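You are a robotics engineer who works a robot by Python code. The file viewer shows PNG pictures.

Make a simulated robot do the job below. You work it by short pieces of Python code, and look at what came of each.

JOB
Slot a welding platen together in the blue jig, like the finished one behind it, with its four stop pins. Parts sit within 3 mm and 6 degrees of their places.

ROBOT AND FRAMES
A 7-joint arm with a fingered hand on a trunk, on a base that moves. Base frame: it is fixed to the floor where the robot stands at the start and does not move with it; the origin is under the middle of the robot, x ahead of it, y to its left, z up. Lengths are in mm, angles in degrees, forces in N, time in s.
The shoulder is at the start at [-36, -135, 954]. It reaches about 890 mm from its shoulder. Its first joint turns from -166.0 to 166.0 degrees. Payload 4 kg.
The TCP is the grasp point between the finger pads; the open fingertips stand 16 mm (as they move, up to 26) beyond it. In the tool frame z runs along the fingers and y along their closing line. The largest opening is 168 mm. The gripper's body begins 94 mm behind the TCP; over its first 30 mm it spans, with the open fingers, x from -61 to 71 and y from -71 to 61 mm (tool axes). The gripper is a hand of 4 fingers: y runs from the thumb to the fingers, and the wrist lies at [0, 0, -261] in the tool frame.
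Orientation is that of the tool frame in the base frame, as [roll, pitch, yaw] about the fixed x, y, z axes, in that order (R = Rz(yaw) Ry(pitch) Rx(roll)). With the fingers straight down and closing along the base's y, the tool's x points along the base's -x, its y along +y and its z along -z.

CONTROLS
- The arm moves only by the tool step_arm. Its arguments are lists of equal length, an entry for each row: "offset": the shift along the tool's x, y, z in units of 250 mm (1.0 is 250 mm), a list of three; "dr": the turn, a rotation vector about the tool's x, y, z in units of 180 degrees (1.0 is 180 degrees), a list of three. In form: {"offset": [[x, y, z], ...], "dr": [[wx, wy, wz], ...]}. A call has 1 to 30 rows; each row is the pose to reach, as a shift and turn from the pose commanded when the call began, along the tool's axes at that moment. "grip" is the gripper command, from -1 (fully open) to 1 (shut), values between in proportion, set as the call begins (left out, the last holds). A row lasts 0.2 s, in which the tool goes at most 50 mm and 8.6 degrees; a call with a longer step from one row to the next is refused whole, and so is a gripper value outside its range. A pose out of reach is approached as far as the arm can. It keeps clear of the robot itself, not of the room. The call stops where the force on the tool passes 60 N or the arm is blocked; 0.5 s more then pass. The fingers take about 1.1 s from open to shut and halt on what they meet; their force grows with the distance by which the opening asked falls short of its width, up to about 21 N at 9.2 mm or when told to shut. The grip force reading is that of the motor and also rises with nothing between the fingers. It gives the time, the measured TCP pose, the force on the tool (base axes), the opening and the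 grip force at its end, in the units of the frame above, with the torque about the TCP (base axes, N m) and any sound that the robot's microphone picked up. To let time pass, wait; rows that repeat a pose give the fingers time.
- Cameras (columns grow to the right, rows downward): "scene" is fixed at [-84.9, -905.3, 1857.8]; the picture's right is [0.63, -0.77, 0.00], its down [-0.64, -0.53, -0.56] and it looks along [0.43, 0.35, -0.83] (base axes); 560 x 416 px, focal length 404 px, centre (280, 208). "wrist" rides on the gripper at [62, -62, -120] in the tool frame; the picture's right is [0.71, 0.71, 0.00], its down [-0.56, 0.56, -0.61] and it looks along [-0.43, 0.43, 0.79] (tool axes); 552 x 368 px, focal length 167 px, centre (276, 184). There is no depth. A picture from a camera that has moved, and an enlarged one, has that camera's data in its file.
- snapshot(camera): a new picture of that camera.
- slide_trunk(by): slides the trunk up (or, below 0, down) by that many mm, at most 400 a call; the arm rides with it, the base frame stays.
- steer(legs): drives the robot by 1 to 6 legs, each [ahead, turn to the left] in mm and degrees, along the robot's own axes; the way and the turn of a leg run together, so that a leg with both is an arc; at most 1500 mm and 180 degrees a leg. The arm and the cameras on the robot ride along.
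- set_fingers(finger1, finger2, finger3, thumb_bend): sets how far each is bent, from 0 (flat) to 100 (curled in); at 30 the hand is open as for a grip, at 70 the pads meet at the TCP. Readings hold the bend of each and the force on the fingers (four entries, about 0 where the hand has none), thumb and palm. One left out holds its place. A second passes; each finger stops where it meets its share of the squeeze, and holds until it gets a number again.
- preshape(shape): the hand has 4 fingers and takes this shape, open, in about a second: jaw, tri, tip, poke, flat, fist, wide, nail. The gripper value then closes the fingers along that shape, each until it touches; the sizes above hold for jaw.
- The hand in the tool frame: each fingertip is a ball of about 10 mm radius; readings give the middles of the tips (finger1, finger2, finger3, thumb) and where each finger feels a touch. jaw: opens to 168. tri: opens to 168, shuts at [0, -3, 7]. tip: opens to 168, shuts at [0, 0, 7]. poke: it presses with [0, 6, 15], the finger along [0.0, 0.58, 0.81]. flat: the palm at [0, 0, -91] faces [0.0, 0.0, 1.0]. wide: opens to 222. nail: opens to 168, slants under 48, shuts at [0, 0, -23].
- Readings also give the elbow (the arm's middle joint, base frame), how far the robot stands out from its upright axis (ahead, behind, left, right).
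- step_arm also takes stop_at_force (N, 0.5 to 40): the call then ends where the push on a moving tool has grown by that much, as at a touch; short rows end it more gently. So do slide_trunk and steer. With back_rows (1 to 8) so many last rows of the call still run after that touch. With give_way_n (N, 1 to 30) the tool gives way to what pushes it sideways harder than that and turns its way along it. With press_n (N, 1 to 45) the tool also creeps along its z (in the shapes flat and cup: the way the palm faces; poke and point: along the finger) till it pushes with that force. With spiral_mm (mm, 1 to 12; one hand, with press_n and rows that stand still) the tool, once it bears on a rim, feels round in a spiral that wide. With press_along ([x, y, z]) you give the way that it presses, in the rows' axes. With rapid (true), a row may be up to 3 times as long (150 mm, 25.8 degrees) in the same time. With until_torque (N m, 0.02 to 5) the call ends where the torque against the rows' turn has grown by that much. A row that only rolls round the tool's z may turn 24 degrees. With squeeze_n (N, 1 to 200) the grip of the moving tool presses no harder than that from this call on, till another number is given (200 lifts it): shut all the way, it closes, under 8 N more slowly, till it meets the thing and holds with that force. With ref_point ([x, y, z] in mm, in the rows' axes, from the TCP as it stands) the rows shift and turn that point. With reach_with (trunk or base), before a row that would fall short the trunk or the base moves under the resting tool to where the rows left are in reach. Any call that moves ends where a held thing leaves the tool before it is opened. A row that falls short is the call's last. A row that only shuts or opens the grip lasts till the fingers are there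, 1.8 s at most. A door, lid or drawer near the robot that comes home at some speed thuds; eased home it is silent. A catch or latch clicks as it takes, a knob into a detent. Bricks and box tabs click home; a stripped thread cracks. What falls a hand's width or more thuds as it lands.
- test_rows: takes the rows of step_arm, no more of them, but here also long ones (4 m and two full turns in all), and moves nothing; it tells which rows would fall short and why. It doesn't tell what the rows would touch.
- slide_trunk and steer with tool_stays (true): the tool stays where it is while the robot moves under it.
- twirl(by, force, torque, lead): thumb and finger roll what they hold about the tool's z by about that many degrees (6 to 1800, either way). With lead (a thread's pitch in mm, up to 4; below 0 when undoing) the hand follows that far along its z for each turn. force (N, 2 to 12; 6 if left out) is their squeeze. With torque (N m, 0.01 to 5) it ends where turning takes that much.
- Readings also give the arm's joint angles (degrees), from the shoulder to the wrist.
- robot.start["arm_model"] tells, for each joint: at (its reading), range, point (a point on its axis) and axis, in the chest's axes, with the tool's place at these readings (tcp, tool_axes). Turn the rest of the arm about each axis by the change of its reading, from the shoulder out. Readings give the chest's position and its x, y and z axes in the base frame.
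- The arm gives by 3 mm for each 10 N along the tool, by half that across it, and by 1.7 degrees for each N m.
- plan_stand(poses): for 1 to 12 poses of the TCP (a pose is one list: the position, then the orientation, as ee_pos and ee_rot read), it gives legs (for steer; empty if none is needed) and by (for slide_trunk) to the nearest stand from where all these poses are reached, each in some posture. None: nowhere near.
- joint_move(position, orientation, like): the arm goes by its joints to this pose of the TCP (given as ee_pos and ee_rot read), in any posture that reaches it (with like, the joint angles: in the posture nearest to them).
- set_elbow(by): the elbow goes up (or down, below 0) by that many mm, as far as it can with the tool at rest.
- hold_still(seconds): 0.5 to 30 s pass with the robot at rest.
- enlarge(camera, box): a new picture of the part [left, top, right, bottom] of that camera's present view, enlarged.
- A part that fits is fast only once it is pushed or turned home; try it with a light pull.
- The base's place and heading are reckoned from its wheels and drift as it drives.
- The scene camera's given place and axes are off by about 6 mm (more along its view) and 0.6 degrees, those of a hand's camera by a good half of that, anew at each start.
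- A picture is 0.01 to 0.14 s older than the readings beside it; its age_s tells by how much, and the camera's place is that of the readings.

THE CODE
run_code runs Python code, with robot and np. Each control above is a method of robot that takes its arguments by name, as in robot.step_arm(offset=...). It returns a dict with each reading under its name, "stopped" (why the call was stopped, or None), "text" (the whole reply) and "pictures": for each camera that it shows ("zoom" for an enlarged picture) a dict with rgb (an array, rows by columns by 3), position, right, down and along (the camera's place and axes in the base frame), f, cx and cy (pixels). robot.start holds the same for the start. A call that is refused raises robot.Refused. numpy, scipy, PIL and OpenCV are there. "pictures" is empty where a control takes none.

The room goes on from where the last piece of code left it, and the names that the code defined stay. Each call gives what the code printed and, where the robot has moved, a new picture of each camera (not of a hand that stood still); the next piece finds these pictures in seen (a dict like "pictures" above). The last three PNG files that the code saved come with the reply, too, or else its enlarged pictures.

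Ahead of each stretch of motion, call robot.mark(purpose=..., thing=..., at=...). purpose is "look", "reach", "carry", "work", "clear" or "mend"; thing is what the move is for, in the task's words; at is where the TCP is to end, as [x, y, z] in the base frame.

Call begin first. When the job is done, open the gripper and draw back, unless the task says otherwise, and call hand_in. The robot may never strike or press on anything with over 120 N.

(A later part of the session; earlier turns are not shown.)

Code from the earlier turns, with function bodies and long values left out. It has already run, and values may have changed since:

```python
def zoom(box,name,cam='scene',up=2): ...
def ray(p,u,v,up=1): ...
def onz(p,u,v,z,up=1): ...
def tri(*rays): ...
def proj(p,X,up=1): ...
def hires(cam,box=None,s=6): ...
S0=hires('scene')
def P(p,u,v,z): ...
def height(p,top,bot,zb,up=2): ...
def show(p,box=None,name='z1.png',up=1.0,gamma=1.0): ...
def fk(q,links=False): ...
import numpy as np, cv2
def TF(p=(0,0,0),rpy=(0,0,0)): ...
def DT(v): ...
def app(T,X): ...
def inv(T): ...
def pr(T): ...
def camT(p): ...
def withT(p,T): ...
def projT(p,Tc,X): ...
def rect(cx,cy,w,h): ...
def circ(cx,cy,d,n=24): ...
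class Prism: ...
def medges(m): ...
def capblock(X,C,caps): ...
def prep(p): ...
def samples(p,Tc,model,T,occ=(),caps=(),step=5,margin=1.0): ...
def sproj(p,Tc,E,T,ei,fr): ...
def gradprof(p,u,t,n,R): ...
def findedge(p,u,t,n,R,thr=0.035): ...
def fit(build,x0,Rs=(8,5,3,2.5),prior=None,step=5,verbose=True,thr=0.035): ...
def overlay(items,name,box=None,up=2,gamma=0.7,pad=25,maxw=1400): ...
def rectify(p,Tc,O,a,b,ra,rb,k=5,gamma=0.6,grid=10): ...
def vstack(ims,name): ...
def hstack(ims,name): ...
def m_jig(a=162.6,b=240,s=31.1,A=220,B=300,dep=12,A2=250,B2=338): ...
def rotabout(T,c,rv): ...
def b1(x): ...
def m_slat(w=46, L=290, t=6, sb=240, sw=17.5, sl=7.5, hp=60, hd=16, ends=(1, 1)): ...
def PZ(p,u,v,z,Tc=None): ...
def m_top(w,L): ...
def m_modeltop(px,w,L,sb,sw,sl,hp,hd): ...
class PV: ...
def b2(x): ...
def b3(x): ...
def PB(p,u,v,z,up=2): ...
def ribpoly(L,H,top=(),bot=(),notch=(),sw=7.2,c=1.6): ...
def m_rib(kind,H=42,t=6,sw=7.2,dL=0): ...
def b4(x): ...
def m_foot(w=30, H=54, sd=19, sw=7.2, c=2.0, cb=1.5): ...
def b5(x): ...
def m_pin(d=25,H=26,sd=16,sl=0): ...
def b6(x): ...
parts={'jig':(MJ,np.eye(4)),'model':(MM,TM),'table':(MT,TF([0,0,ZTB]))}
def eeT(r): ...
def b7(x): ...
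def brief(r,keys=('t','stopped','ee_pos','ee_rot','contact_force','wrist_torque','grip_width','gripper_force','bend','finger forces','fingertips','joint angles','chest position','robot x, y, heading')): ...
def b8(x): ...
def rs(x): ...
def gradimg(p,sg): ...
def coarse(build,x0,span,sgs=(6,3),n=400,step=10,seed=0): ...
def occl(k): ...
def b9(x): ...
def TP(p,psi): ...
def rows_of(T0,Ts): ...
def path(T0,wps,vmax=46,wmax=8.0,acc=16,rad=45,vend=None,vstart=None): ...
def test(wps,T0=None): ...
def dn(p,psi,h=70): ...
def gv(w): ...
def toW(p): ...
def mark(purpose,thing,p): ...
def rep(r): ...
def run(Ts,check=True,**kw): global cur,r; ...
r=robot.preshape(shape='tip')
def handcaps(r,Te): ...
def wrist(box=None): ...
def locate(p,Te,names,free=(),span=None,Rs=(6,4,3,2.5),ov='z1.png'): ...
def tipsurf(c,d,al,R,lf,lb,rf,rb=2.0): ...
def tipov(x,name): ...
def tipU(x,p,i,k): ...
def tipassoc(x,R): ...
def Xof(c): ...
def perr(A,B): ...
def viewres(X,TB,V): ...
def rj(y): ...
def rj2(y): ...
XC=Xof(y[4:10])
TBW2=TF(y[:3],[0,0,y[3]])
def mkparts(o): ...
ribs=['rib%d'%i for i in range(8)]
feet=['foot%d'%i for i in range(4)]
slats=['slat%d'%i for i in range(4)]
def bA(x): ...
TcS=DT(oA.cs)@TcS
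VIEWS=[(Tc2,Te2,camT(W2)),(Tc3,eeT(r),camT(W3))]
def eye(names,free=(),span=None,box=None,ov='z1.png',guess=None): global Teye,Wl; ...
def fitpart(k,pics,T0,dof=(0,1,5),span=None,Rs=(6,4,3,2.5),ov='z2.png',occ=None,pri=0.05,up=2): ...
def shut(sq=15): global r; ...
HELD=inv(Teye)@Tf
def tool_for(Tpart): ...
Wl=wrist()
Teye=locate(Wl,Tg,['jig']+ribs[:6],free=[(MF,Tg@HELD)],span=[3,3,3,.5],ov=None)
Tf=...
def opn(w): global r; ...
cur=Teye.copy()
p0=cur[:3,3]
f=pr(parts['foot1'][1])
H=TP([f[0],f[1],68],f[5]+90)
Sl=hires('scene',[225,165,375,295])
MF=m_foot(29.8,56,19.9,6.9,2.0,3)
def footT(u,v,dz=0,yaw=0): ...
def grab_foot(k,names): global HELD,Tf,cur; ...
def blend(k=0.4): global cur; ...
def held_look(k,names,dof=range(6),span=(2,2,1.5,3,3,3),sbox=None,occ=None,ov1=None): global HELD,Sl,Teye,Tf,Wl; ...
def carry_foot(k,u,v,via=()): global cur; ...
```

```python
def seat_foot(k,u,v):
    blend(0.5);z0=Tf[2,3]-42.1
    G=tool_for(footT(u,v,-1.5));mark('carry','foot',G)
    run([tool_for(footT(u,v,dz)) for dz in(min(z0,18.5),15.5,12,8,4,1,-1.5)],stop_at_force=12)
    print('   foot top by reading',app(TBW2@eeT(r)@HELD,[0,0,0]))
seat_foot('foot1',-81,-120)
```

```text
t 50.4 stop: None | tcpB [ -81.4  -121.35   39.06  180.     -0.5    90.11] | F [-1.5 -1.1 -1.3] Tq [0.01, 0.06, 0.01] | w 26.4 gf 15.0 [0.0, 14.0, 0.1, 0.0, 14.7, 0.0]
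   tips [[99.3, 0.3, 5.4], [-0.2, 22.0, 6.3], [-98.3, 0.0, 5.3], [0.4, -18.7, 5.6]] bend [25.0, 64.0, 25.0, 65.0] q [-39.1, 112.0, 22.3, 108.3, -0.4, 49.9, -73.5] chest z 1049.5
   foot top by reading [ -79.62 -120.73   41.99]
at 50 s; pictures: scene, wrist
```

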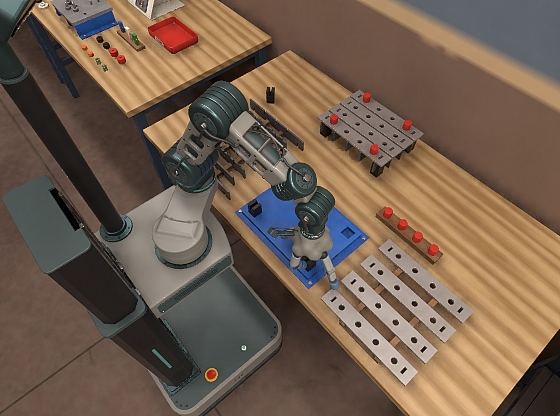

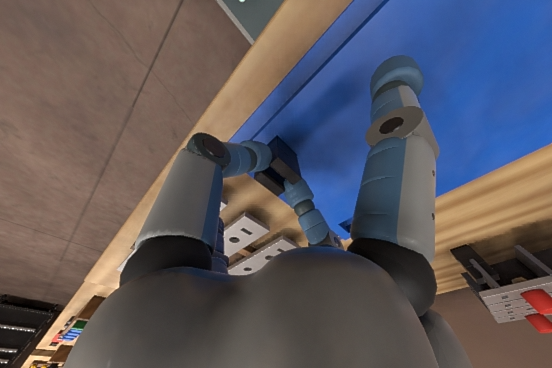

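```python
def leave_to_foot(kprev,u,v,k,names):
    global cur
    parts[kprev]=(MF,footT(u,v));p0=cur[:3,3]
    mark('clear','foot',[p0[0],p0[1],85]);opn(50)
    f=pr(parts[k][1]);H=TP([f[0],f[1],68],f[5]+90);d=p0[:2]-f[:2];d/=np.linalg.norm(d)
    mark('reach','foot',H)
    run(path(cur,[TP([p0[0],p0[1],95],90),TP([f[0]+d[0]*15,f[1]+d[1]*15,88],f[5]+90),H],vmax=46,acc=14,rad=[25,30]))
    eye(names,span=[4,4,4,.7])
    Sl=hires('scene',[225,165,375,295])
    T=fitpart(kprev,[(Sl,TcS,[])],parts[kprev][1],dof=(0,1,5),occ=[parts['jig']],up=4,ov='z3.png');parts[kprev]=(MF,T)
leave_to_foot('foot1',-81,-120,'foot2',['jig','foot2','foot3']+ribs)
```

```text
t 51.7 stop: None | tcpB [ -82.89 -120.4    38.46  180.     -0.6    90.21] | F [-0.2  0.3  0.2] Tq [-0.02, 0.02, -0.03] | w 52.4 gf 0.1 [0.0, 0.0, 0.0, 0.0, 0.0, 0.1]
   tips [[121.9, -0.2, -11.2], [0.3, 35.1, 6.2], [-121.8, -0.1, -10.0], [0.3, -34.1, 5.4]] bend [7.0, 58.0, 6.0, 58.0] q [-39.1, 112.0, 22.5, 108.3, -0.4, 49.7, -73.5] chest z 1049.4
t 56.5 stop: None | tcpB [ 150.04  600.6    69.56 -179.9     0.2   157.11] | F [-0.6 -0.5  0.5] Tq [0.01, 0.0, 0.0] | w 52.3 gf 0.1 [0.0, 0.1, 0.0, 0.0, 0.0, 0.1]
   tips [[124.5, 0.0, -13.0], [0.3, 35.1, 6.2], [-123.7, -0.1, -12.3], [0.3, -34.1, 5.4]] bend [5.0, 58.0, 5.0, 58.0] q [-66.5, 27.1, 50.5, 54.5, 1.2, 75.0, -29.7] chest z 1049.3
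  coarse [np.float64(4.49), np.float64(4.49), np.float64(4.49), np.float64(4.49), np.float64(4.49)]
  fit: [(468, 473, 0.48), (78, 85, 0.54), (324, 344, 0.42), (614, 743, 0.51), (509, 548, 0.29)]
  tool by eye [ 152.58  600.92   69.02 -179.9     0.38  156.95] sd [0.04 0.06 0.09 0.01 0.04 0.03]
  eye-reading [ 2.54  0.32 -0.54 -0.    0.18 -0.16] eye-aim [-0.32  1.19  1.02  0.1   0.38 -0.02]
  fit: [(223, 223, 0.27)]
   foot1 [ -80.22 -120.16   42.1     0.      0.      0.3 ] sd [0.16 0.09 0.53]
at 56 s; pictures: scene, wrist, z1.png, z3.png
```

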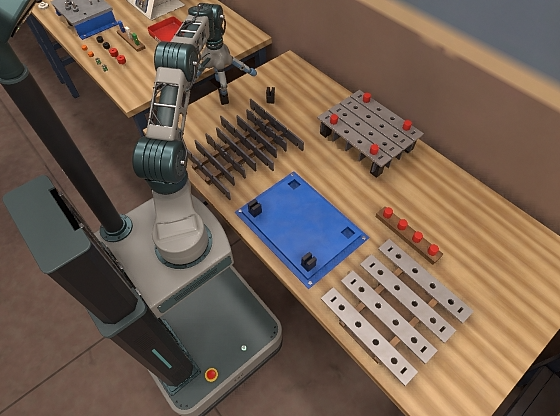

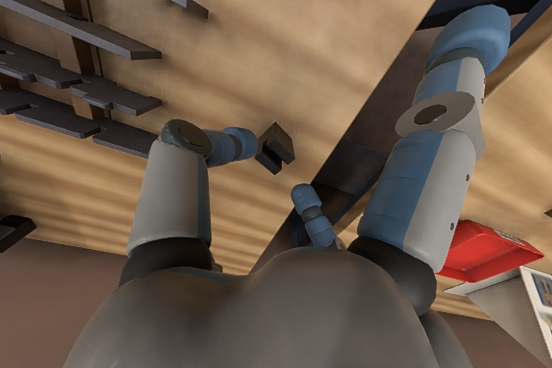

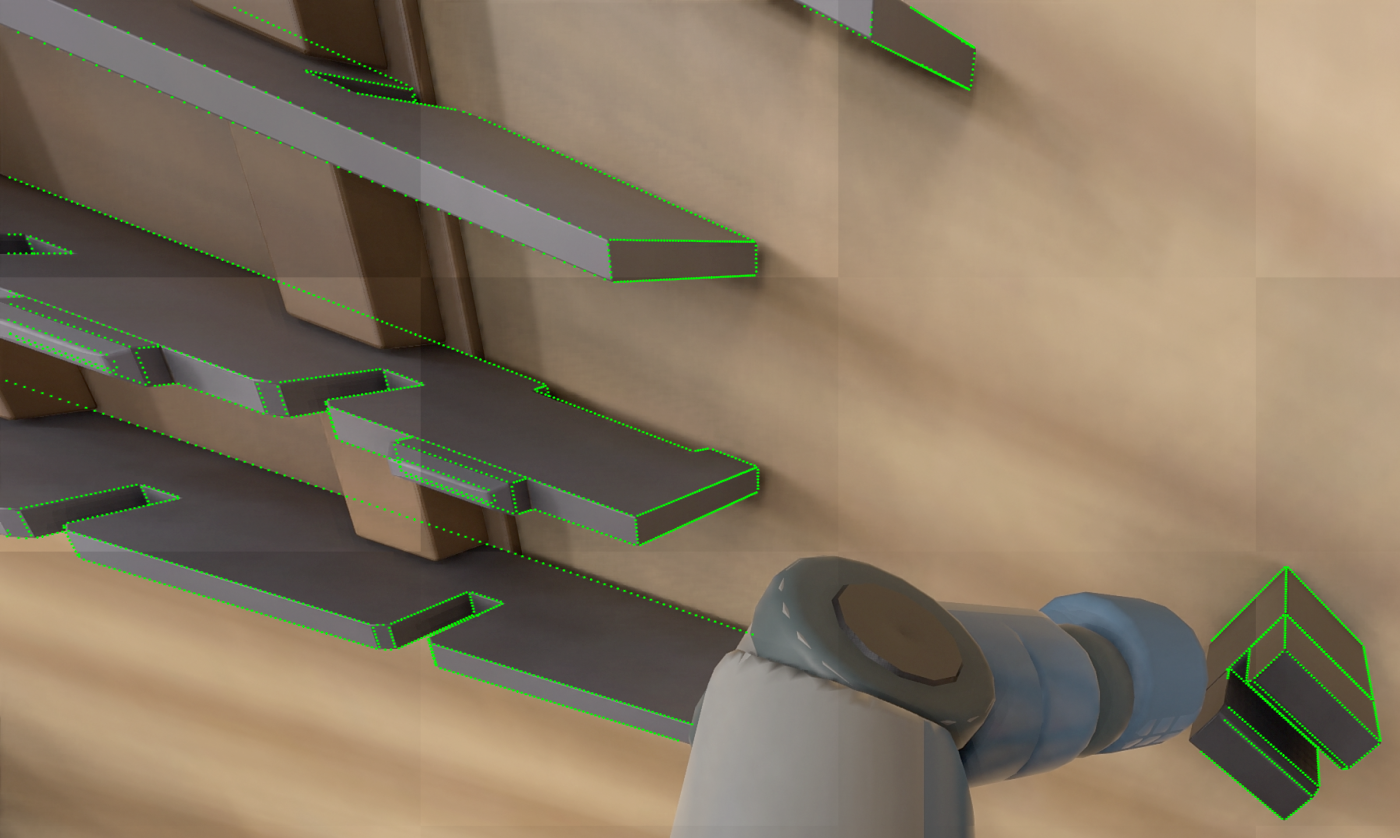

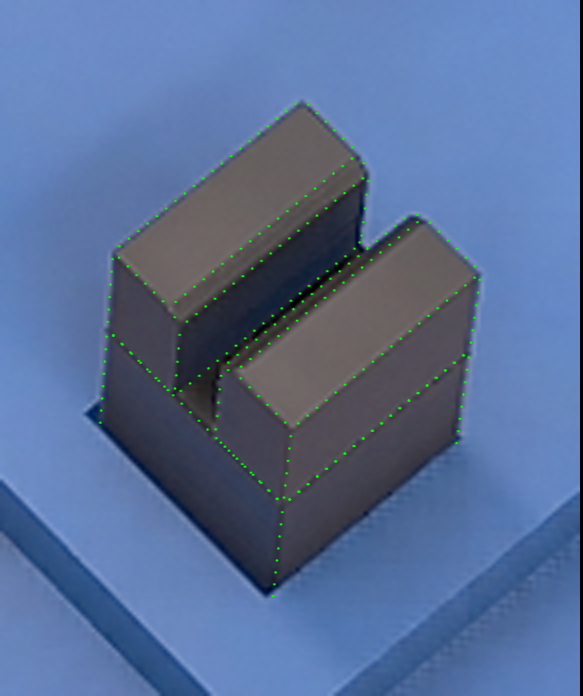

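```python
def grab_foot(k,names):
    global cur,HELD,Tf
    Tf=fitpart(k,[(Wl,Teye@XC,handcaps(r,Teye))],parts[k][1],span=[2,2,2],ov=None);parts[k]=(MF,Tf)
    f=pr(Tf);psi=f[5]+90;psi+=180*round((pr(Teye)[5]-psi)/180)
    blend(0.35);G=TP([f[0],f[1],35.0],psi);mark('reach','foot',G)
    run(path(cur,[G],vmax=18,acc=7))
    eye(names,span=[3,3,3,.5],ov=None)
    Tf=fitpart(k,[(Wl,Teye@XC,handcaps(r,Teye))],parts[k][1],span=[2,2,2],Rs=(5,3,2.5),ov='z1.png')
    HELD=inv(Teye)@Tf;mv=np.linalg.norm(Tf[:3,3]-f[:3]);print('foot in tool',pr(HELD),'moved',mv)
    assert mv<0.5 and np.abs(HELD[:2,3]).max()<3
def carry_foot(k,u,v,via=()):
    global cur
    blend(0.25);shut(15);assert 22<r['grip_width']<32
    p0=cur[:3,3];psi=pr(cur)[5];H=TP([u,v,60],90);mark('carry','foot',H)
    d=np.array([p0[0]-u,p0[1]-v]);d/=np.linalg.norm(d)
    run(path(cur,[TP([p0[0],p0[1],120],psi)]+list(via)+[TP([u+d[0]*12,v+d[1]*12,116],90),H],vmax=46,acc=14,rad=[30]+[120]*len(via)+[45]))
grab_foot('foot2',['foot2','foot3']+ribs[4:])
carry_foot('foot2',81,-120)
held_look('foot2',['jig','foot0','foot1','model']+slats)
print('bottom',app(Tf,[0,0,-56]))
```

```text
coarse [np.float64(5.13), np.float64(5.13), np.float64(5.13), np.float64(5.13), np.float64(5.13)]
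  fit: [(560, 564, 0.44)]
   foot2 [152.96 599.75  38.5    0.     0.    66.81] sd [0.05 0.02 0.13]
t 57.6 stop: None | tcpB [150.85 600.04  35.66 179.9   -0.3  157.21] | F [-0.1  0.8 -0.4] Tq [0.01, -0.02, 0.02] | w 52.3 gf 0.2 [0.1, 0.0, 0.0, 0.0, 0.0, 0.0]
   tips [[124.5, 0.0, -13.0], [0.3, 35.1, 6.2], [-123.7, -0.1, -12.3], [0.3, -34.1, 5.4]] bend [5.0, 58.0, 5.0, 58.0] q [-66.8, 27.9, 52.8, 56.9, -0.5, 70.3, -28.6] chest z 1049.2
  coarse [np.float64(4.6), np.float64(4.6), np.float64(4.6), np.float64(4.6), np.float64(4.6)]
  fit: [(564, 578, 0.53), (52, 53, 0.56), (314, 316, 0.61), (383, 540, 0.46), (381, 421, 0.29)]
  tool by eye [152.76 601.37  36.01 179.9   -0.14 157.  ] sd [0.03 0.04 0.08 0.02 0.03 0.02]
  eye-reading [ 1.91  1.34  0.36  0.    0.16 -0.21] eye-aim [-0.2   1.63  1.01 -0.1  -0.14  0.19]
  coarse [np.float64(5.31), np.float64(5.31), np.float64(5.31), np.float64(5.31), np.float64(5.31)]
  fit: [(609, 624, 0.47)]
   foot2 [153.01 599.79  38.5    0.     0.    66.86] sd [0.03 0.02 0.11]
foot in tool [ -0.84  -1.36  -2.49 179.86  -0.1   90.14] moved 0.06036638172252478
t 59.7 stop: None | tcpB [151.1  599.77  35.46 180.    -0.3  157.21] | F [-0.2 -0.7  0.7] Tq [-0.01, 0.02, 0.0] | w 27.5 gf 8.0 [0.0, 5.2, 0.0, 0.1, 5.8, 0.0]
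   tips [[114.1, -0.1, -4.9], [0.1, 20.6, 6.1], [-113.5, -0.4, -5.9], [-0.1, -21.7, 5.8]] bend [14.0, 65.0, 13.0, 63.0] q [-66.8, 28.0, 52.8, 56.9, -0.5, 70.3, -28.6] chest z 1049.2
   touch [None, [2.4, 13.7, 5.6], None, [1.8, -15.5, 6.4]]
t 64.5 stop: None | tcpB [  80.08 -120.59   60.86  179.8    -0.1    90.11] | F [ 0.4  0.7 -2.2] Tq [-0.01, 0.01, -0.03] | w 26.3 gf 15.0 [0.1, 119.1, 0.1, 0.0, 11.4, 0.1]
   tips [[96.8, -0.9, 4.9], [-0.2, 17.1, 4.5], [-97.4, -0.5, 4.8], [-0.2, -18.2, 4.1]] bend [27.0, 67.0, 27.0, 64.0] q [-33.9, 86.2, 31.1, 89.7, -0.4, 59.1, -53.0] chest z 1049.6
  coarse [np.float64(4.48), np.float64(4.48), np.float64(4.48), np.float64(4.48), np.float64(4.47)]
  fit: [(322, 415, 0.63), (212, 212, 0.87), (196, 291, 0.71), (946, 969, 0.37), (664, 665, 0.41), (184, 185, 0.25)]
  tool by eye [  80.7  -121.44   58.49  179.86   -0.08   90.01] sd [0.03 0.03 0.02 0.01 0.01 0.01]
  eye-reading [ 0.63 -0.85 -2.37  0.06  0.02 -0.1 ] eye-aim [-0.3  -1.44 -1.51 -0.14 -0.08  0.01]
  coarse [np.float64(4.28), np.float64(4.28), np.float64(4.28), np.float64(4.28), np.float64(4.28)]
  fit: [(409, 447, 0.43), (137, 144, 0.54)]
   foot2 [  83.69 -121.11   61.06   -1.26    6.08   -1.82] sd [0.1  0.07 0.15 0.1  0.27 0.16]
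  in tool [  0.33   2.99  -2.56 178.66  -6.21  91.84]
bottom [  77.73 -122.16    5.39]
at 64 s; pictures: scene, wrist, z1.png, z2.png
```

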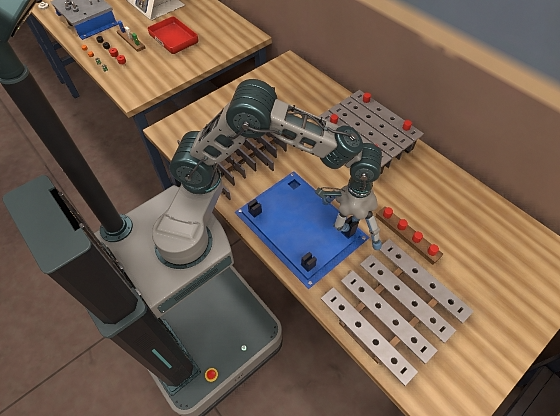

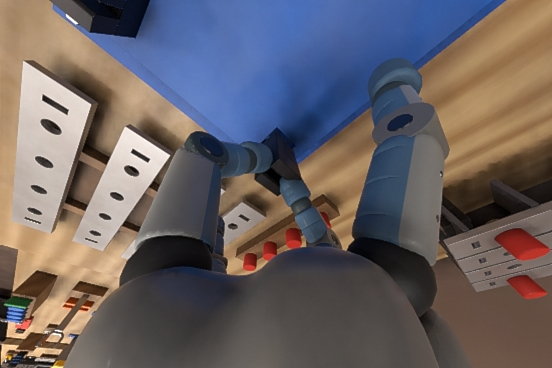

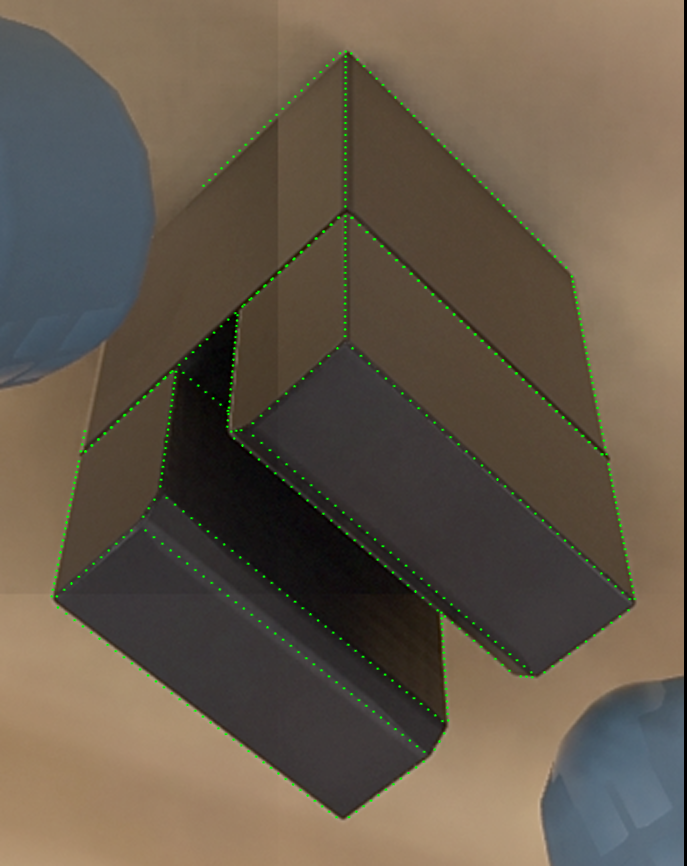

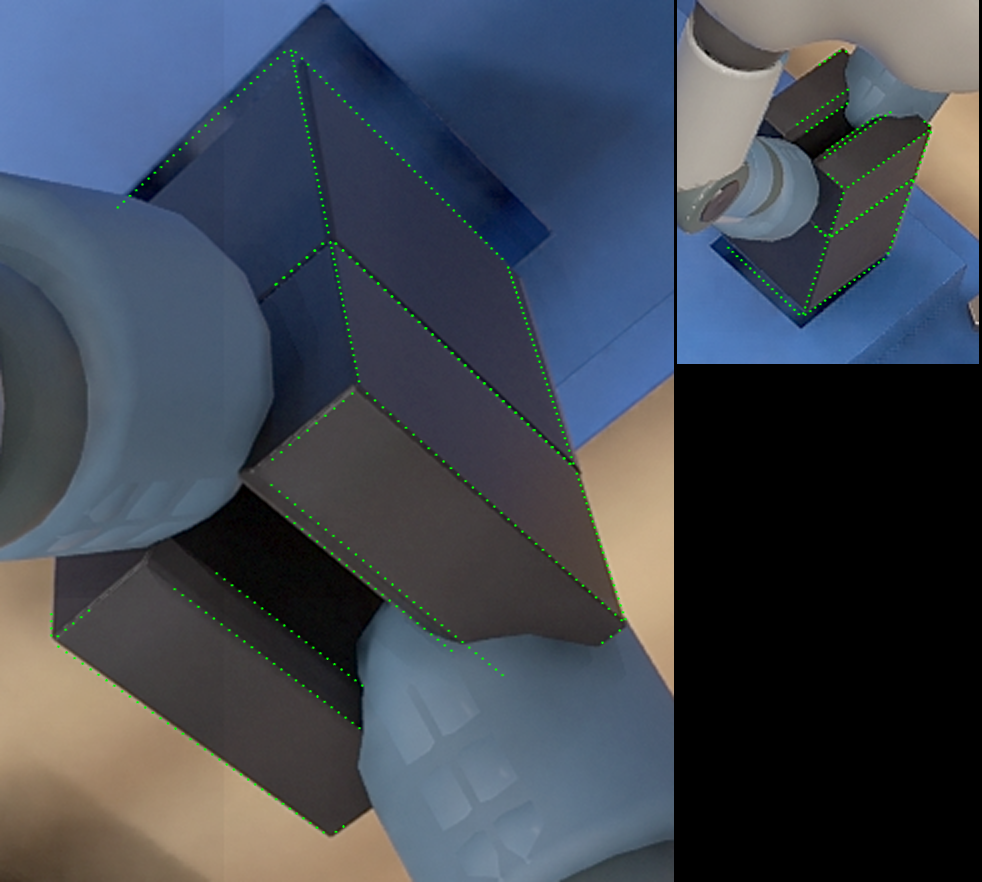

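```python
print(r['text'])
show(Wl,[1350,700,2050,1450],'z1.png',1.4,0.6)
Tf=fitpart('foot2',[(Wl,Teye@XC,handcaps(r,Teye)),(Sl,TcS,handcaps(r,Teye))],Tf@DT([0,0,0,0,-1.5,0]),dof=range(6),span=[1.5,1.5,1.5,2,2,2],occ=[],Rs=(8,5,3,2.5),up=3)
print('in tool',pr(inv(Teye)@Tf),'bottom',app(Tf,[0,0,-56]))
print('tips in foot frame',app(inv(Tf)@Teye,np.array(r['fingertips'])[[1,3]]),[app(inv(Tf)@Teye,t) for t in r['touch'] if t])
```

```text
t: 64.5
ee_pos: [493.5, -666.8, 879.8]
ee_rot: [179.8, -0.1, 80.0]
contact_force: [0.5, 0.6, -2.2]
wrist_torque: [-0.01, 0.01, -0.03]
grip_width: 26.3
gripper_force: 15.0
shape: tip
bend: [27.0, 67.0, 27.0, 64.0]
finger forces: [0.1, 119.1, 0.1, 0.0, 11.4, 0.1]
fingertips: [[96.8, -0.9, 4.9], [-0.2, 17.1, 4.5], [-97.4, -0.5, 4.8], [-0.2, -18.2, 4.1]]
touch: [-, [-0.7, 18.6, 3.8], -, [-0.1, -12.0, 6.5]]
joint angles: [-33.9, 86.2, 31.1, 89.7, -0.4, 59.1, -53.0]
elbow: [372.8, -431.4, 1256.5]
joints allow a turn about the tool's z of: [220.0, -120.0]
trunk travel left (down, up): [-533.0, 57.0]
robot x, y, heading: [85.6, -335.9, -10.8]
stands out: [532.0, 261.0, 267.0, 357.0]
chest position: [86.7, -336.9, 1049.6]
chest axes: [[0.982, -0.1891, -0.0001], [0.1891, 0.982, 0.0], [0.0001, 0.0, 1.0]]
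stops so far: 2
  coarse [np.float64(4.65), np.float64(4.65), np.float64(4.65), np.float64(4.65), np.float64(4.65)]
  fit: [(410, 447, 0.43), (137, 144, 0.57)]
   foot2 [  83.67 -121.11   61.06   -1.28    6.29   -1.91] sd [0.11 0.06 0.14 0.1  0.22 0.15]
in tool [  0.33   2.97  -2.56 178.64  -6.42  91.93] bottom [  77.5  -122.15    5.41]
tips in foot frame [[ 14.84   0.07  -5.44]
 [-20.26  -1.03  -9.01]] [array([16.27, -0.4 , -4.58]), array([-13.84,  -0.68, -10.7 ])]
at 64 s; pictures: z1.png, z2.png
```

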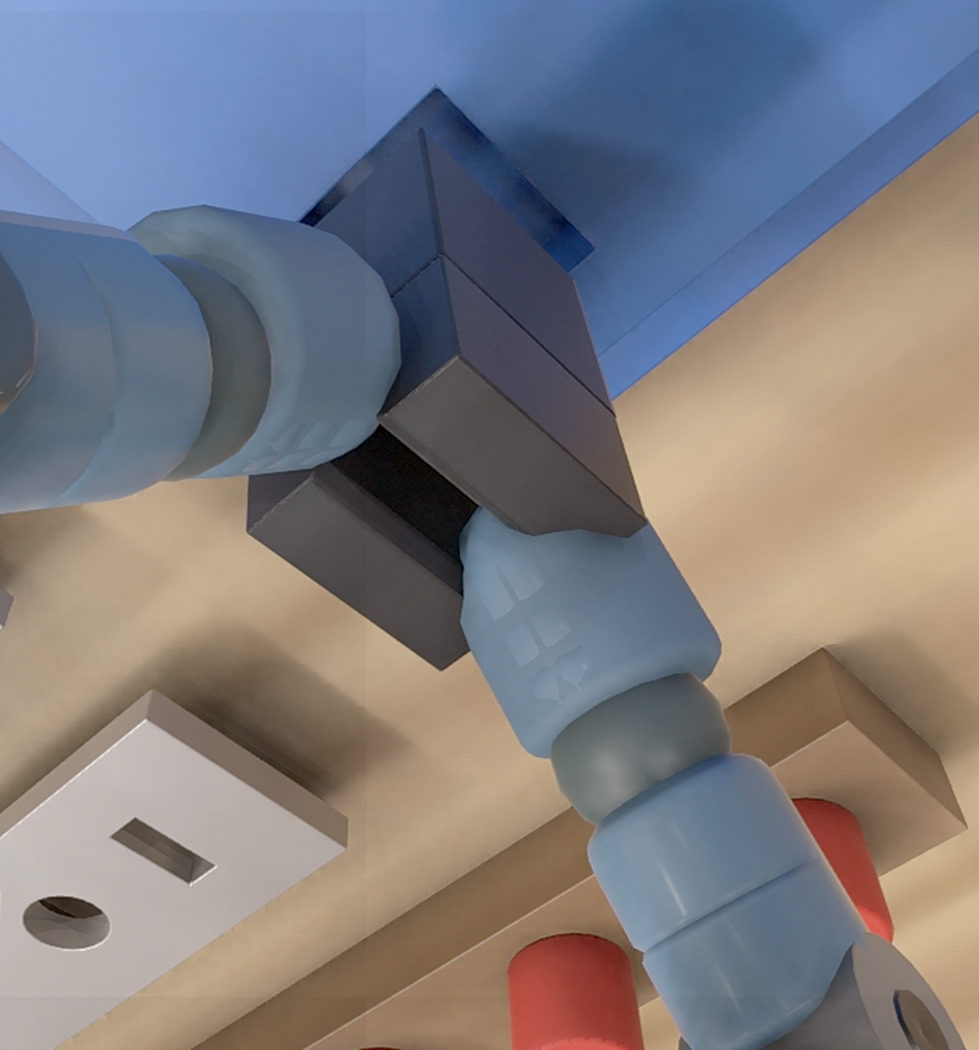

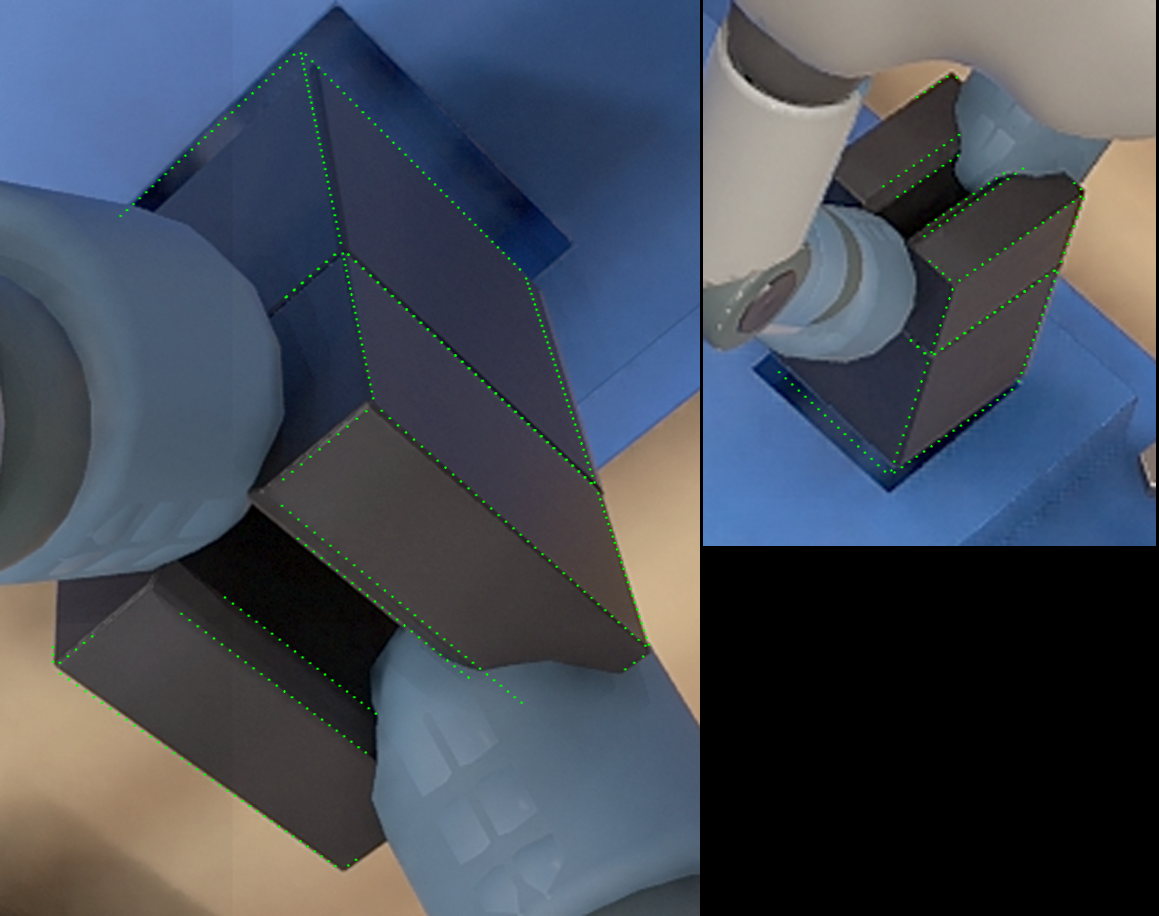

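```python
HELD=inv(Teye)@Tf@DT([0,0,0,0,0.5,0]);blend(0.5)
G=tool_for(footT(81,-120,-1.0));mark('mend','foot',G)
A=tool_for(footT(81,-120,19));mid=cur@DT(perr(cur,A)/2)
run([mid,A]+[tool_for(footT(81,-120,dz)) for dz in(15.5,12,8,4,1,-1.0)],stop_at_force=10,grip=1.0,squeeze_n=8)
print(r['touch'])
held_look('foot2',['jig','foot0','foot1','model']+slats,occ=[parts['jig']])
print('bottom',app(Tf,[0,0,-56]))
```

```text
t 66.2 stop: stopped in row 6: the force on the tool changed by as much as was asked; the commanded pose now lies on the row's line, as far along as the tool got | tcpB [  77.77 -119.58   53.96  173.     -1.1    92.01] | F [-0.1  0.1 -0.5] Tq [-0.03, -0.03, 0.03] | w 24.8 gf 8.1 [0.1, 118.3, 0.0, 0.0, 5.8, 0.1]
   tips [[96.8, -0.9, 4.9], [-0.1, 18.6, 5.2], [-97.4, -0.5, 4.8], [0.4, -18.7, 4.5]] bend [27.0, 67.0, 27.0, 64.0] q [-34.1, 92.4, 29.2, 94.8, -11.2, 53.1, -51.9] chest z 1049.5
[None, [-1.6, 18.4, 5.2], None, [0.2, -11.6, 5.5]]
  coarse [np.float64(4.8), np.float64(4.8), np.float64(4.8), np.float64(4.8), np.float64(4.8)]
  fit: [(282, 376, 0.86), (137, 139, 0.67), (409, 432, 0.69), (547, 555, 0.66), (929, 930, 0.53), (131, 132, 0.18)]
  tool by eye [  78.6  -119.68   52.84  172.99   -1.09   91.83] sd [0.03 0.03 0.02 0.01 0.01 0.01]
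  eye-reading [ 0.83 -0.1  -1.12 -0.01  0.01 -0.18] eye-aim [ 0.23  0.68 14.65 -0.05  0.04 -0.09]
  coarse [np.float64(4.15), np.float64(4.14), np.float64(4.13), np.float64(4.07), np.float64(4.07)]
  fit: [(438, 453, 0.36), (124, 144, 0.72)]
   foot2 [  81.57 -119.35   55.18   -0.23   -3.59    0.27] sd [0.11 0.07 0.16 0.09 0.12 0.13]
  in tool [  0.28   3.24  -1.95 178.5   -3.39  91.49]
bottom [  85.08 -119.55   -0.71]
at 66 s; pictures: scene, wrist, z2.png
```

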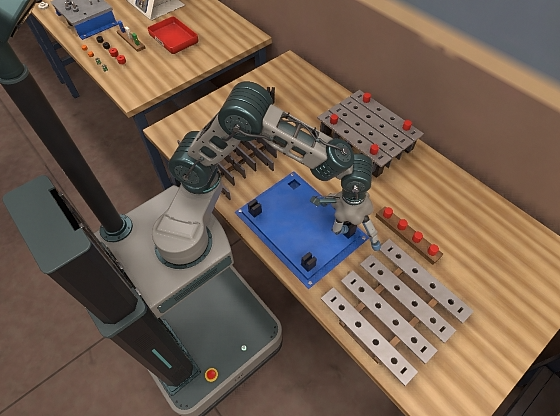

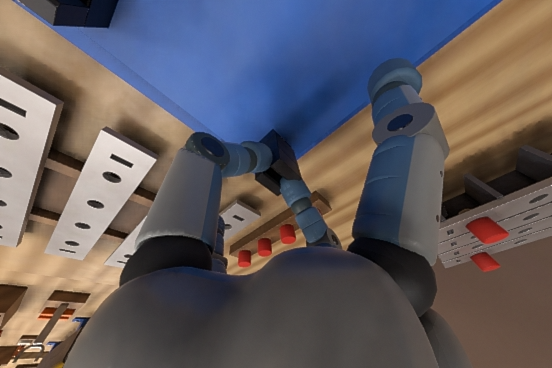

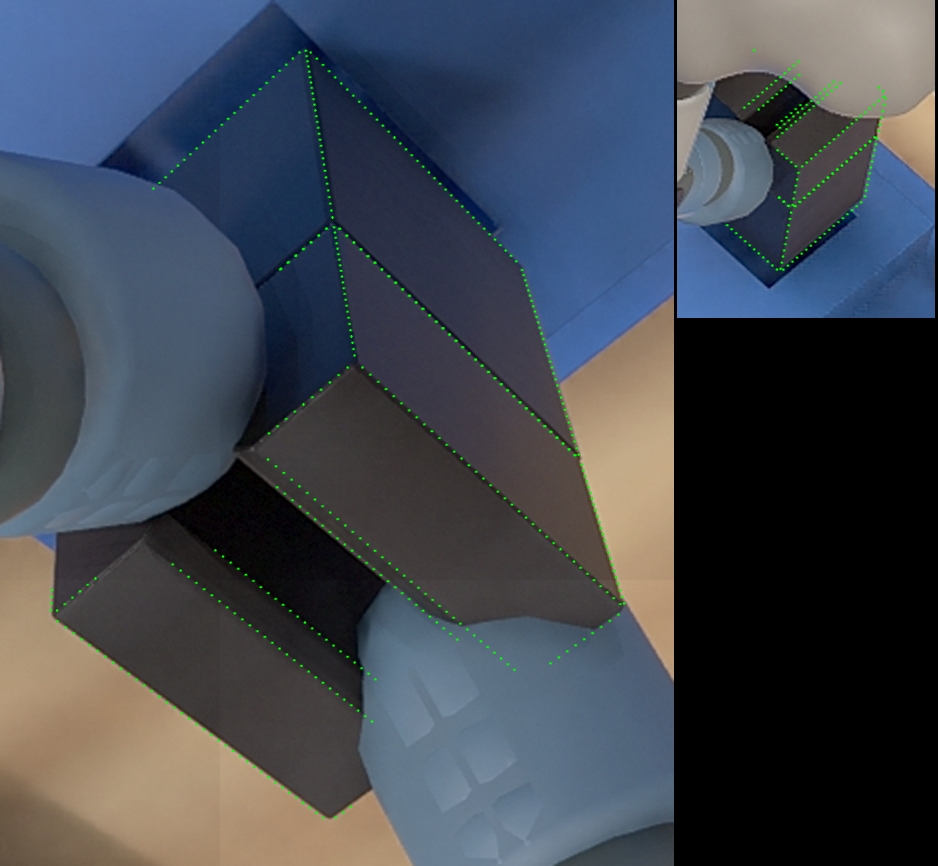

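```python
cur=Teye.copy();G=tool_for(footT(81,-120,-1.0));mark('mend','foot',G)
up_=TF([0,0,3])@cur
run([up_,tool_for(footT(81,-120,16.5))]+[tool_for(footT(81,-120,dz)) for dz in(15,12,8,4,1,-1.0)],stop_at_force=10)
print(r['touch'])
held_look('foot2',['jig','foot0','foot1','model']+slats,occ=[parts['jig']])
print('bottom',app(Tf,[0,0,-56]))
```

```text
t 68.3 stop: None | tcpB [  76.27 -121.47   40.06  176.4    -1.3    92.01] | F [-0.9 -0.7  2. ] Tq [-0.04, -0.05, -0.02] | w 24.8 gf 7.4 [0.0, 120.0, 0.0, 0.1, 6.1, 0.0]
   tips [[96.8, -0.9, 4.9], [-0.1, 18.6, 5.2], [-97.4, -0.5, 4.8], [0.4, -18.7, 4.5]] bend [27.0, 67.0, 27.0, 64.0] q [-33.5, 89.2, 31.7, 93.2, -6.3, 54.2, -53.3] chest z 1049.7
[None, [-0.8, 17.7, 4.8], None, [0.0, -11.8, 5.3]]
  coarse [np.float64(4.48), np.float64(4.48), np.float64(4.48), np.float64(4.48), np.float64(4.48)]
  fit: [(265, 372, 0.69), (136, 138, 0.32), (217, 307, 0.68), (522, 558, 0.49), (826, 838, 0.62), (145, 147, 0.33)]
  tool by eye [  78.18 -120.59   39.78  176.5    -1.26   91.8 ] sd [0.03 0.03 0.02 0.01 0.01 0.01]
  eye-reading [ 1.9   0.87 -0.28  0.1   0.04 -0.21] eye-aim [ 0.28 -0.28  0.82 -0.07  0.15  0.31]
  coarse [np.float64(4.65), np.float64(4.65), np.float64(4.65), np.float64(4.65), np.float64(4.65)]
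  fit: [(370, 388, 0.48), (107, 112, 0.51)]
   foot2 [  81.21 -120.24   42.06   -0.2     0.07    0.12] sd [0.1  0.07 0.16 0.16 0.27 0.16]
  in tool [  0.31   3.18  -2.08 178.44  -3.53  91.68]
bottom [  81.15 -120.44  -13.94]
at 68 s; pictures: scene, wrist, z2.png
```

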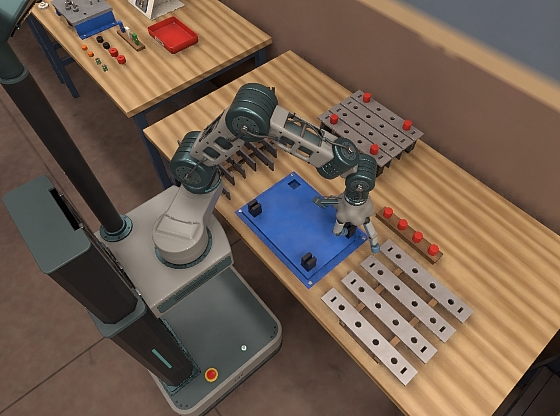

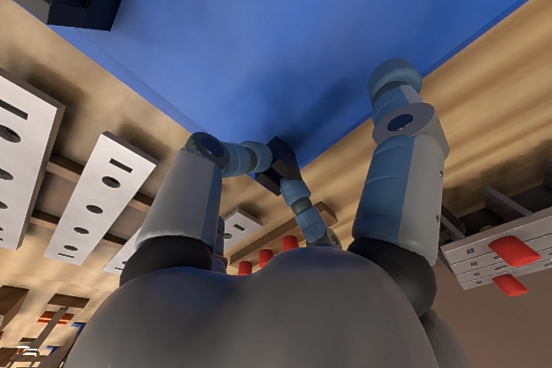

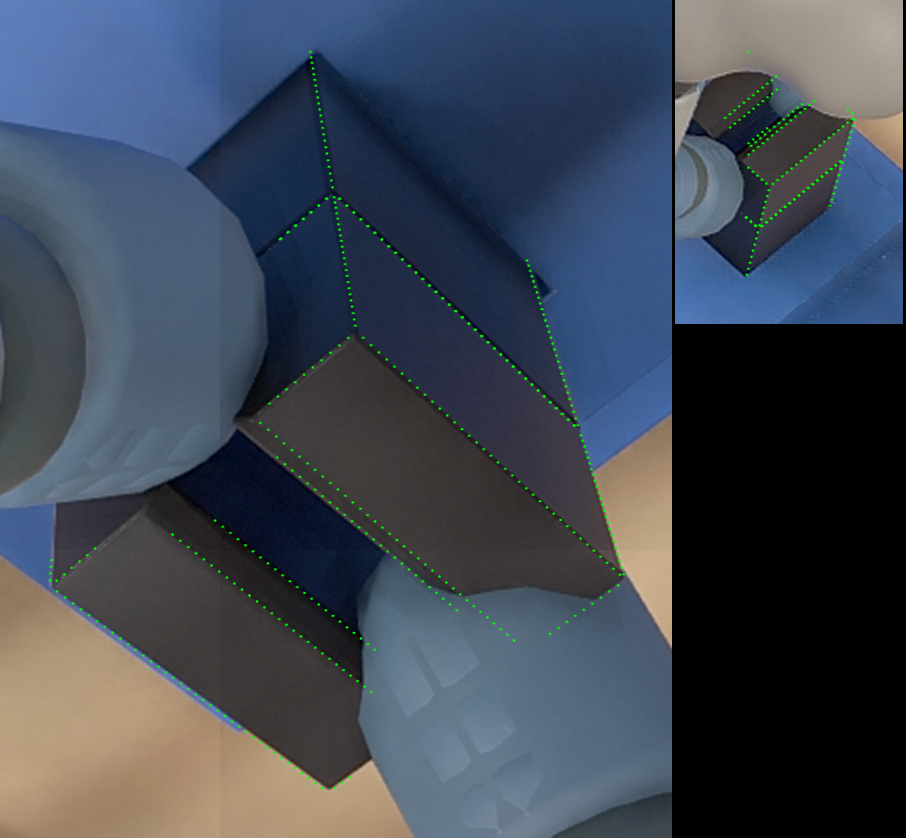

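```python
mark('mend','foot',cur);opn(48);print(r['text'])
Wl=wrist([200,90,370,260]);show(Wl,None,'z1.png',1,0.6)
```

```text
t 70.2 stop: None | tcpB [  72.34 -121.05   38.46  177.1    -1.6    91.61] | F [-8.2 -0.3 -3.9] Tq [0.01, 0.33, 0.02] | w 49.8 gf 0.1 [0.0, 116.6, 0.0, 0.0, 0.0, 0.0]
   tips [[123.3, 0.0, -12.3], [-0.2, 28.2, 4.2], [-122.8, 0.2, -11.3], [0.3, -32.9, 5.6]] bend [5.0, 62.0, 5.0, 58.0] q [-33.4, 89.0, 31.8, 93.3, -5.4, 54.6, -53.6] chest z 1047.7
t: 70.2
ee_pos: [485.8, -665.9, 857.4]
ee_rot: [177.1, -1.6, 81.5]
contact_force: [-8.1, 1.1, -3.9]
mean force: [-3.79, 0.4, -2.18]
wrist_torque: [0.01, 0.33, 0.02]
grip_width: 49.8
gripper_force: 0.1
shape: tip
bend: [5.0, 62.0, 5.0, 58.0]
finger forces: [0.0, 116.6, 0.0, 0.0, 0.0, 0.0]
fingertips: [[123.3, 0.0, -12.3], [-0.2, 28.2, 4.2], [-122.8, 0.2, -11.3], [0.3, -32.9, 5.6]]
touch: [-, [-0.3, 28.2, 3.2], -, -]
joint angles: [-33.4, 89.0, 31.8, 93.3, -5.4, 54.6, -53.6]
elbow: [365.9, -439.5, 1252.6]
joints allow a turn about the tool's z of: [220.0, -120.0]
trunk travel left (down, up): [-533.0, 57.0]
robot x, y, heading: [85.5, -335.9, -10.8]
stands out: [533.0, 261.0, 267.0, 384.0]
chest position: [85.2, -336.7, 1047.7]
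chest axes: [[0.9819, -0.1896, 0.0005], [0.1896, 0.9819, 0.0001], [-0.0005, 0.0, 1.0]]
stops so far: 2
at 70 s; pictures: scene, wrist, z1.png
```

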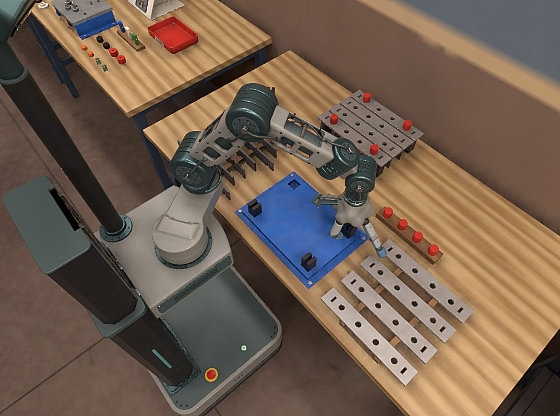

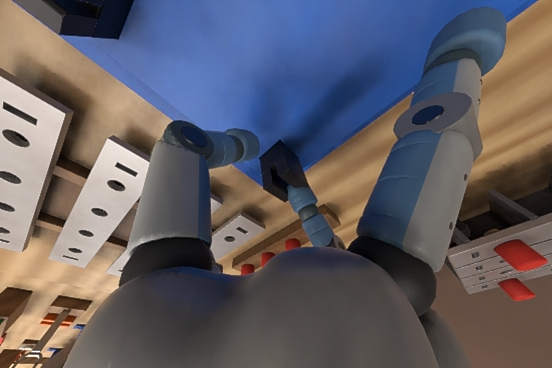

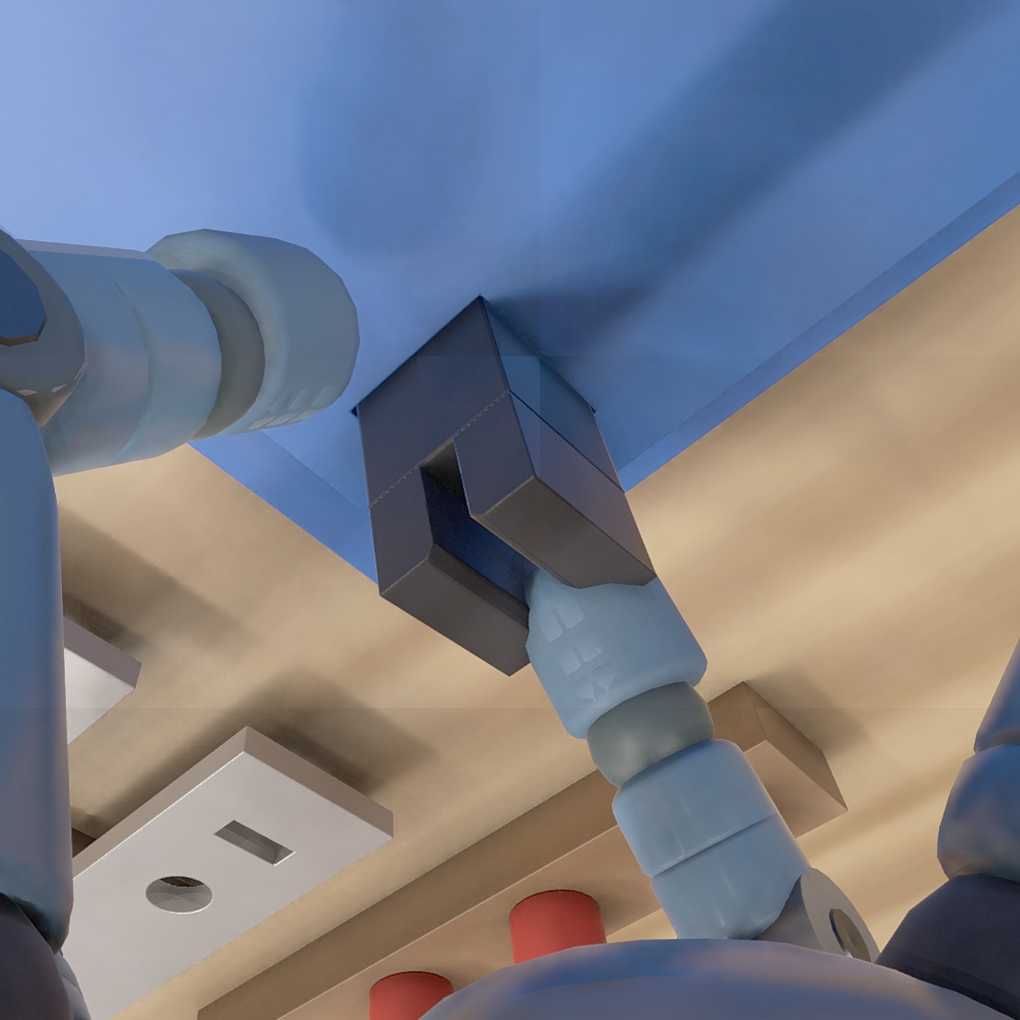

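```python
r=robot.hold_still(seconds=2);rep(r);print(r['touch'])
Wl=wrist([200,90,370,260]);show(Wl,None,'z1.png',1,0.6)
```

```text
t 72.2 stop: None | tcpB [  71.52 -119.88   40.96  177.1    -1.6    91.61] | F [-13.   -0.6   1.7] Tq [0.01, 0.29, 0.02] | w 48.2 gf 0.0 [0.1, 117.2, 0.0, 0.0, 0.0, 0.0]
   tips [[124.2, 0.1, -12.6], [-0.3, 32.0, 6.1], [-123.9, 0.6, -11.3], [0.3, -32.9, 5.6]] bend [5.0, 59.0, 5.0, 58.0] q [-33.4, 89.2, 31.6, 93.3, -5.4, 54.8, -53.7] chest z 1047.6
[None, [-1.4, 31.9, 5.9], None, None]
at 72 s; pictures: scene, wrist, z1.png
```

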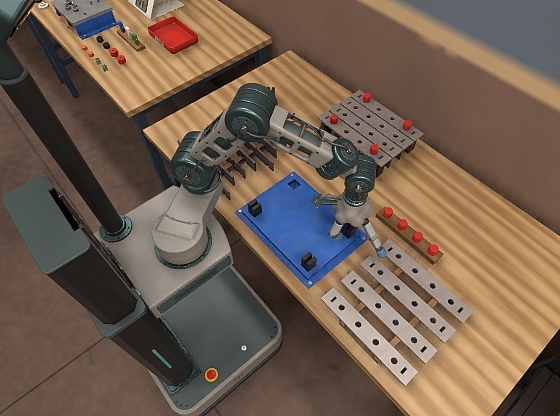

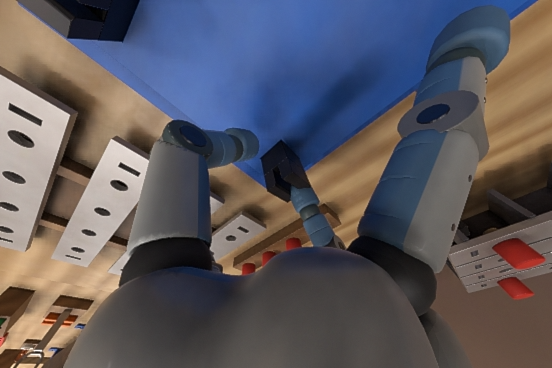

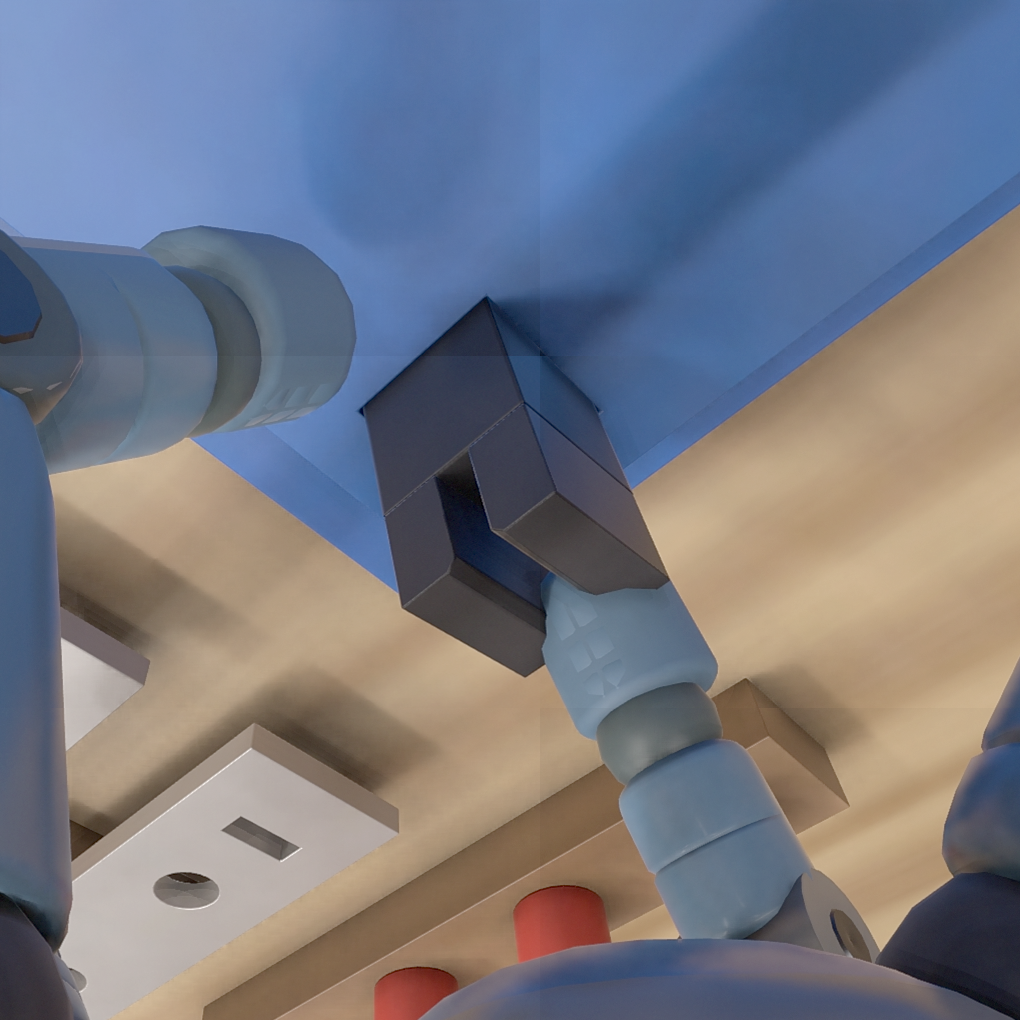

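```python
HELD=inv(TBW2@eeT(r))@TF([88,-120.2,42],[0,7,0])
held_look('foot2',['jig','foot0','foot1','model']+slats,occ=[parts['jig']],span=(4,2,2,3,5,3))
print('bottom',app(Tf,[0,0,-56]));print('tips in foot frame',app(inv(Tf)@Teye,np.array(r['fingertips'])[[1,3]]),[app(inv(Tf)@Teye,t) for t in r['touch'] if t])
```

```text
coarse [np.float64(4.51), np.float64(4.51), np.float64(4.51), np.float64(4.51), np.float64(4.51)]
  fit: [(295, 406, 0.46), (209, 213, 0.66), (79, 92, 1.57), (686, 726, 0.43), (513, 514, 0.54), (222, 223, 0.28)]
  tool by eye [  72.12 -120.84   40.08  177.18   -1.47   91.43] sd [0.03 0.03 0.03 0.01 0.01 0.01]
  eye-reading [ 0.6  -0.96 -0.88  0.08  0.13 -0.18] eye-aim [-5.77 -0.53  1.13  0.6  -0.06 -0.06]
  coarse [np.float64(4.06), np.float64(4.06), np.float64(4.06), np.float64(4.06), np.float64(4.06)]
  fit: [(556, 565, 0.58), (123, 152, 0.51)]
   foot2 [  89.36 -120.21   43.77    0.47   10.54    0.06] sd [0.11 0.07 0.14 0.14 0.22 0.12]
  in tool [  0.29  17.41  -2.83 178.89 -13.33  91.66]
bottom [  79.12 -119.76  -11.28]
tips in foot frame [[ 16.26  -0.07  -5.33]
 [-47.    -1.07 -19.82]] [array([16.15, -1.17, -5.17])]
at 72 s; pictures: z2.png
```

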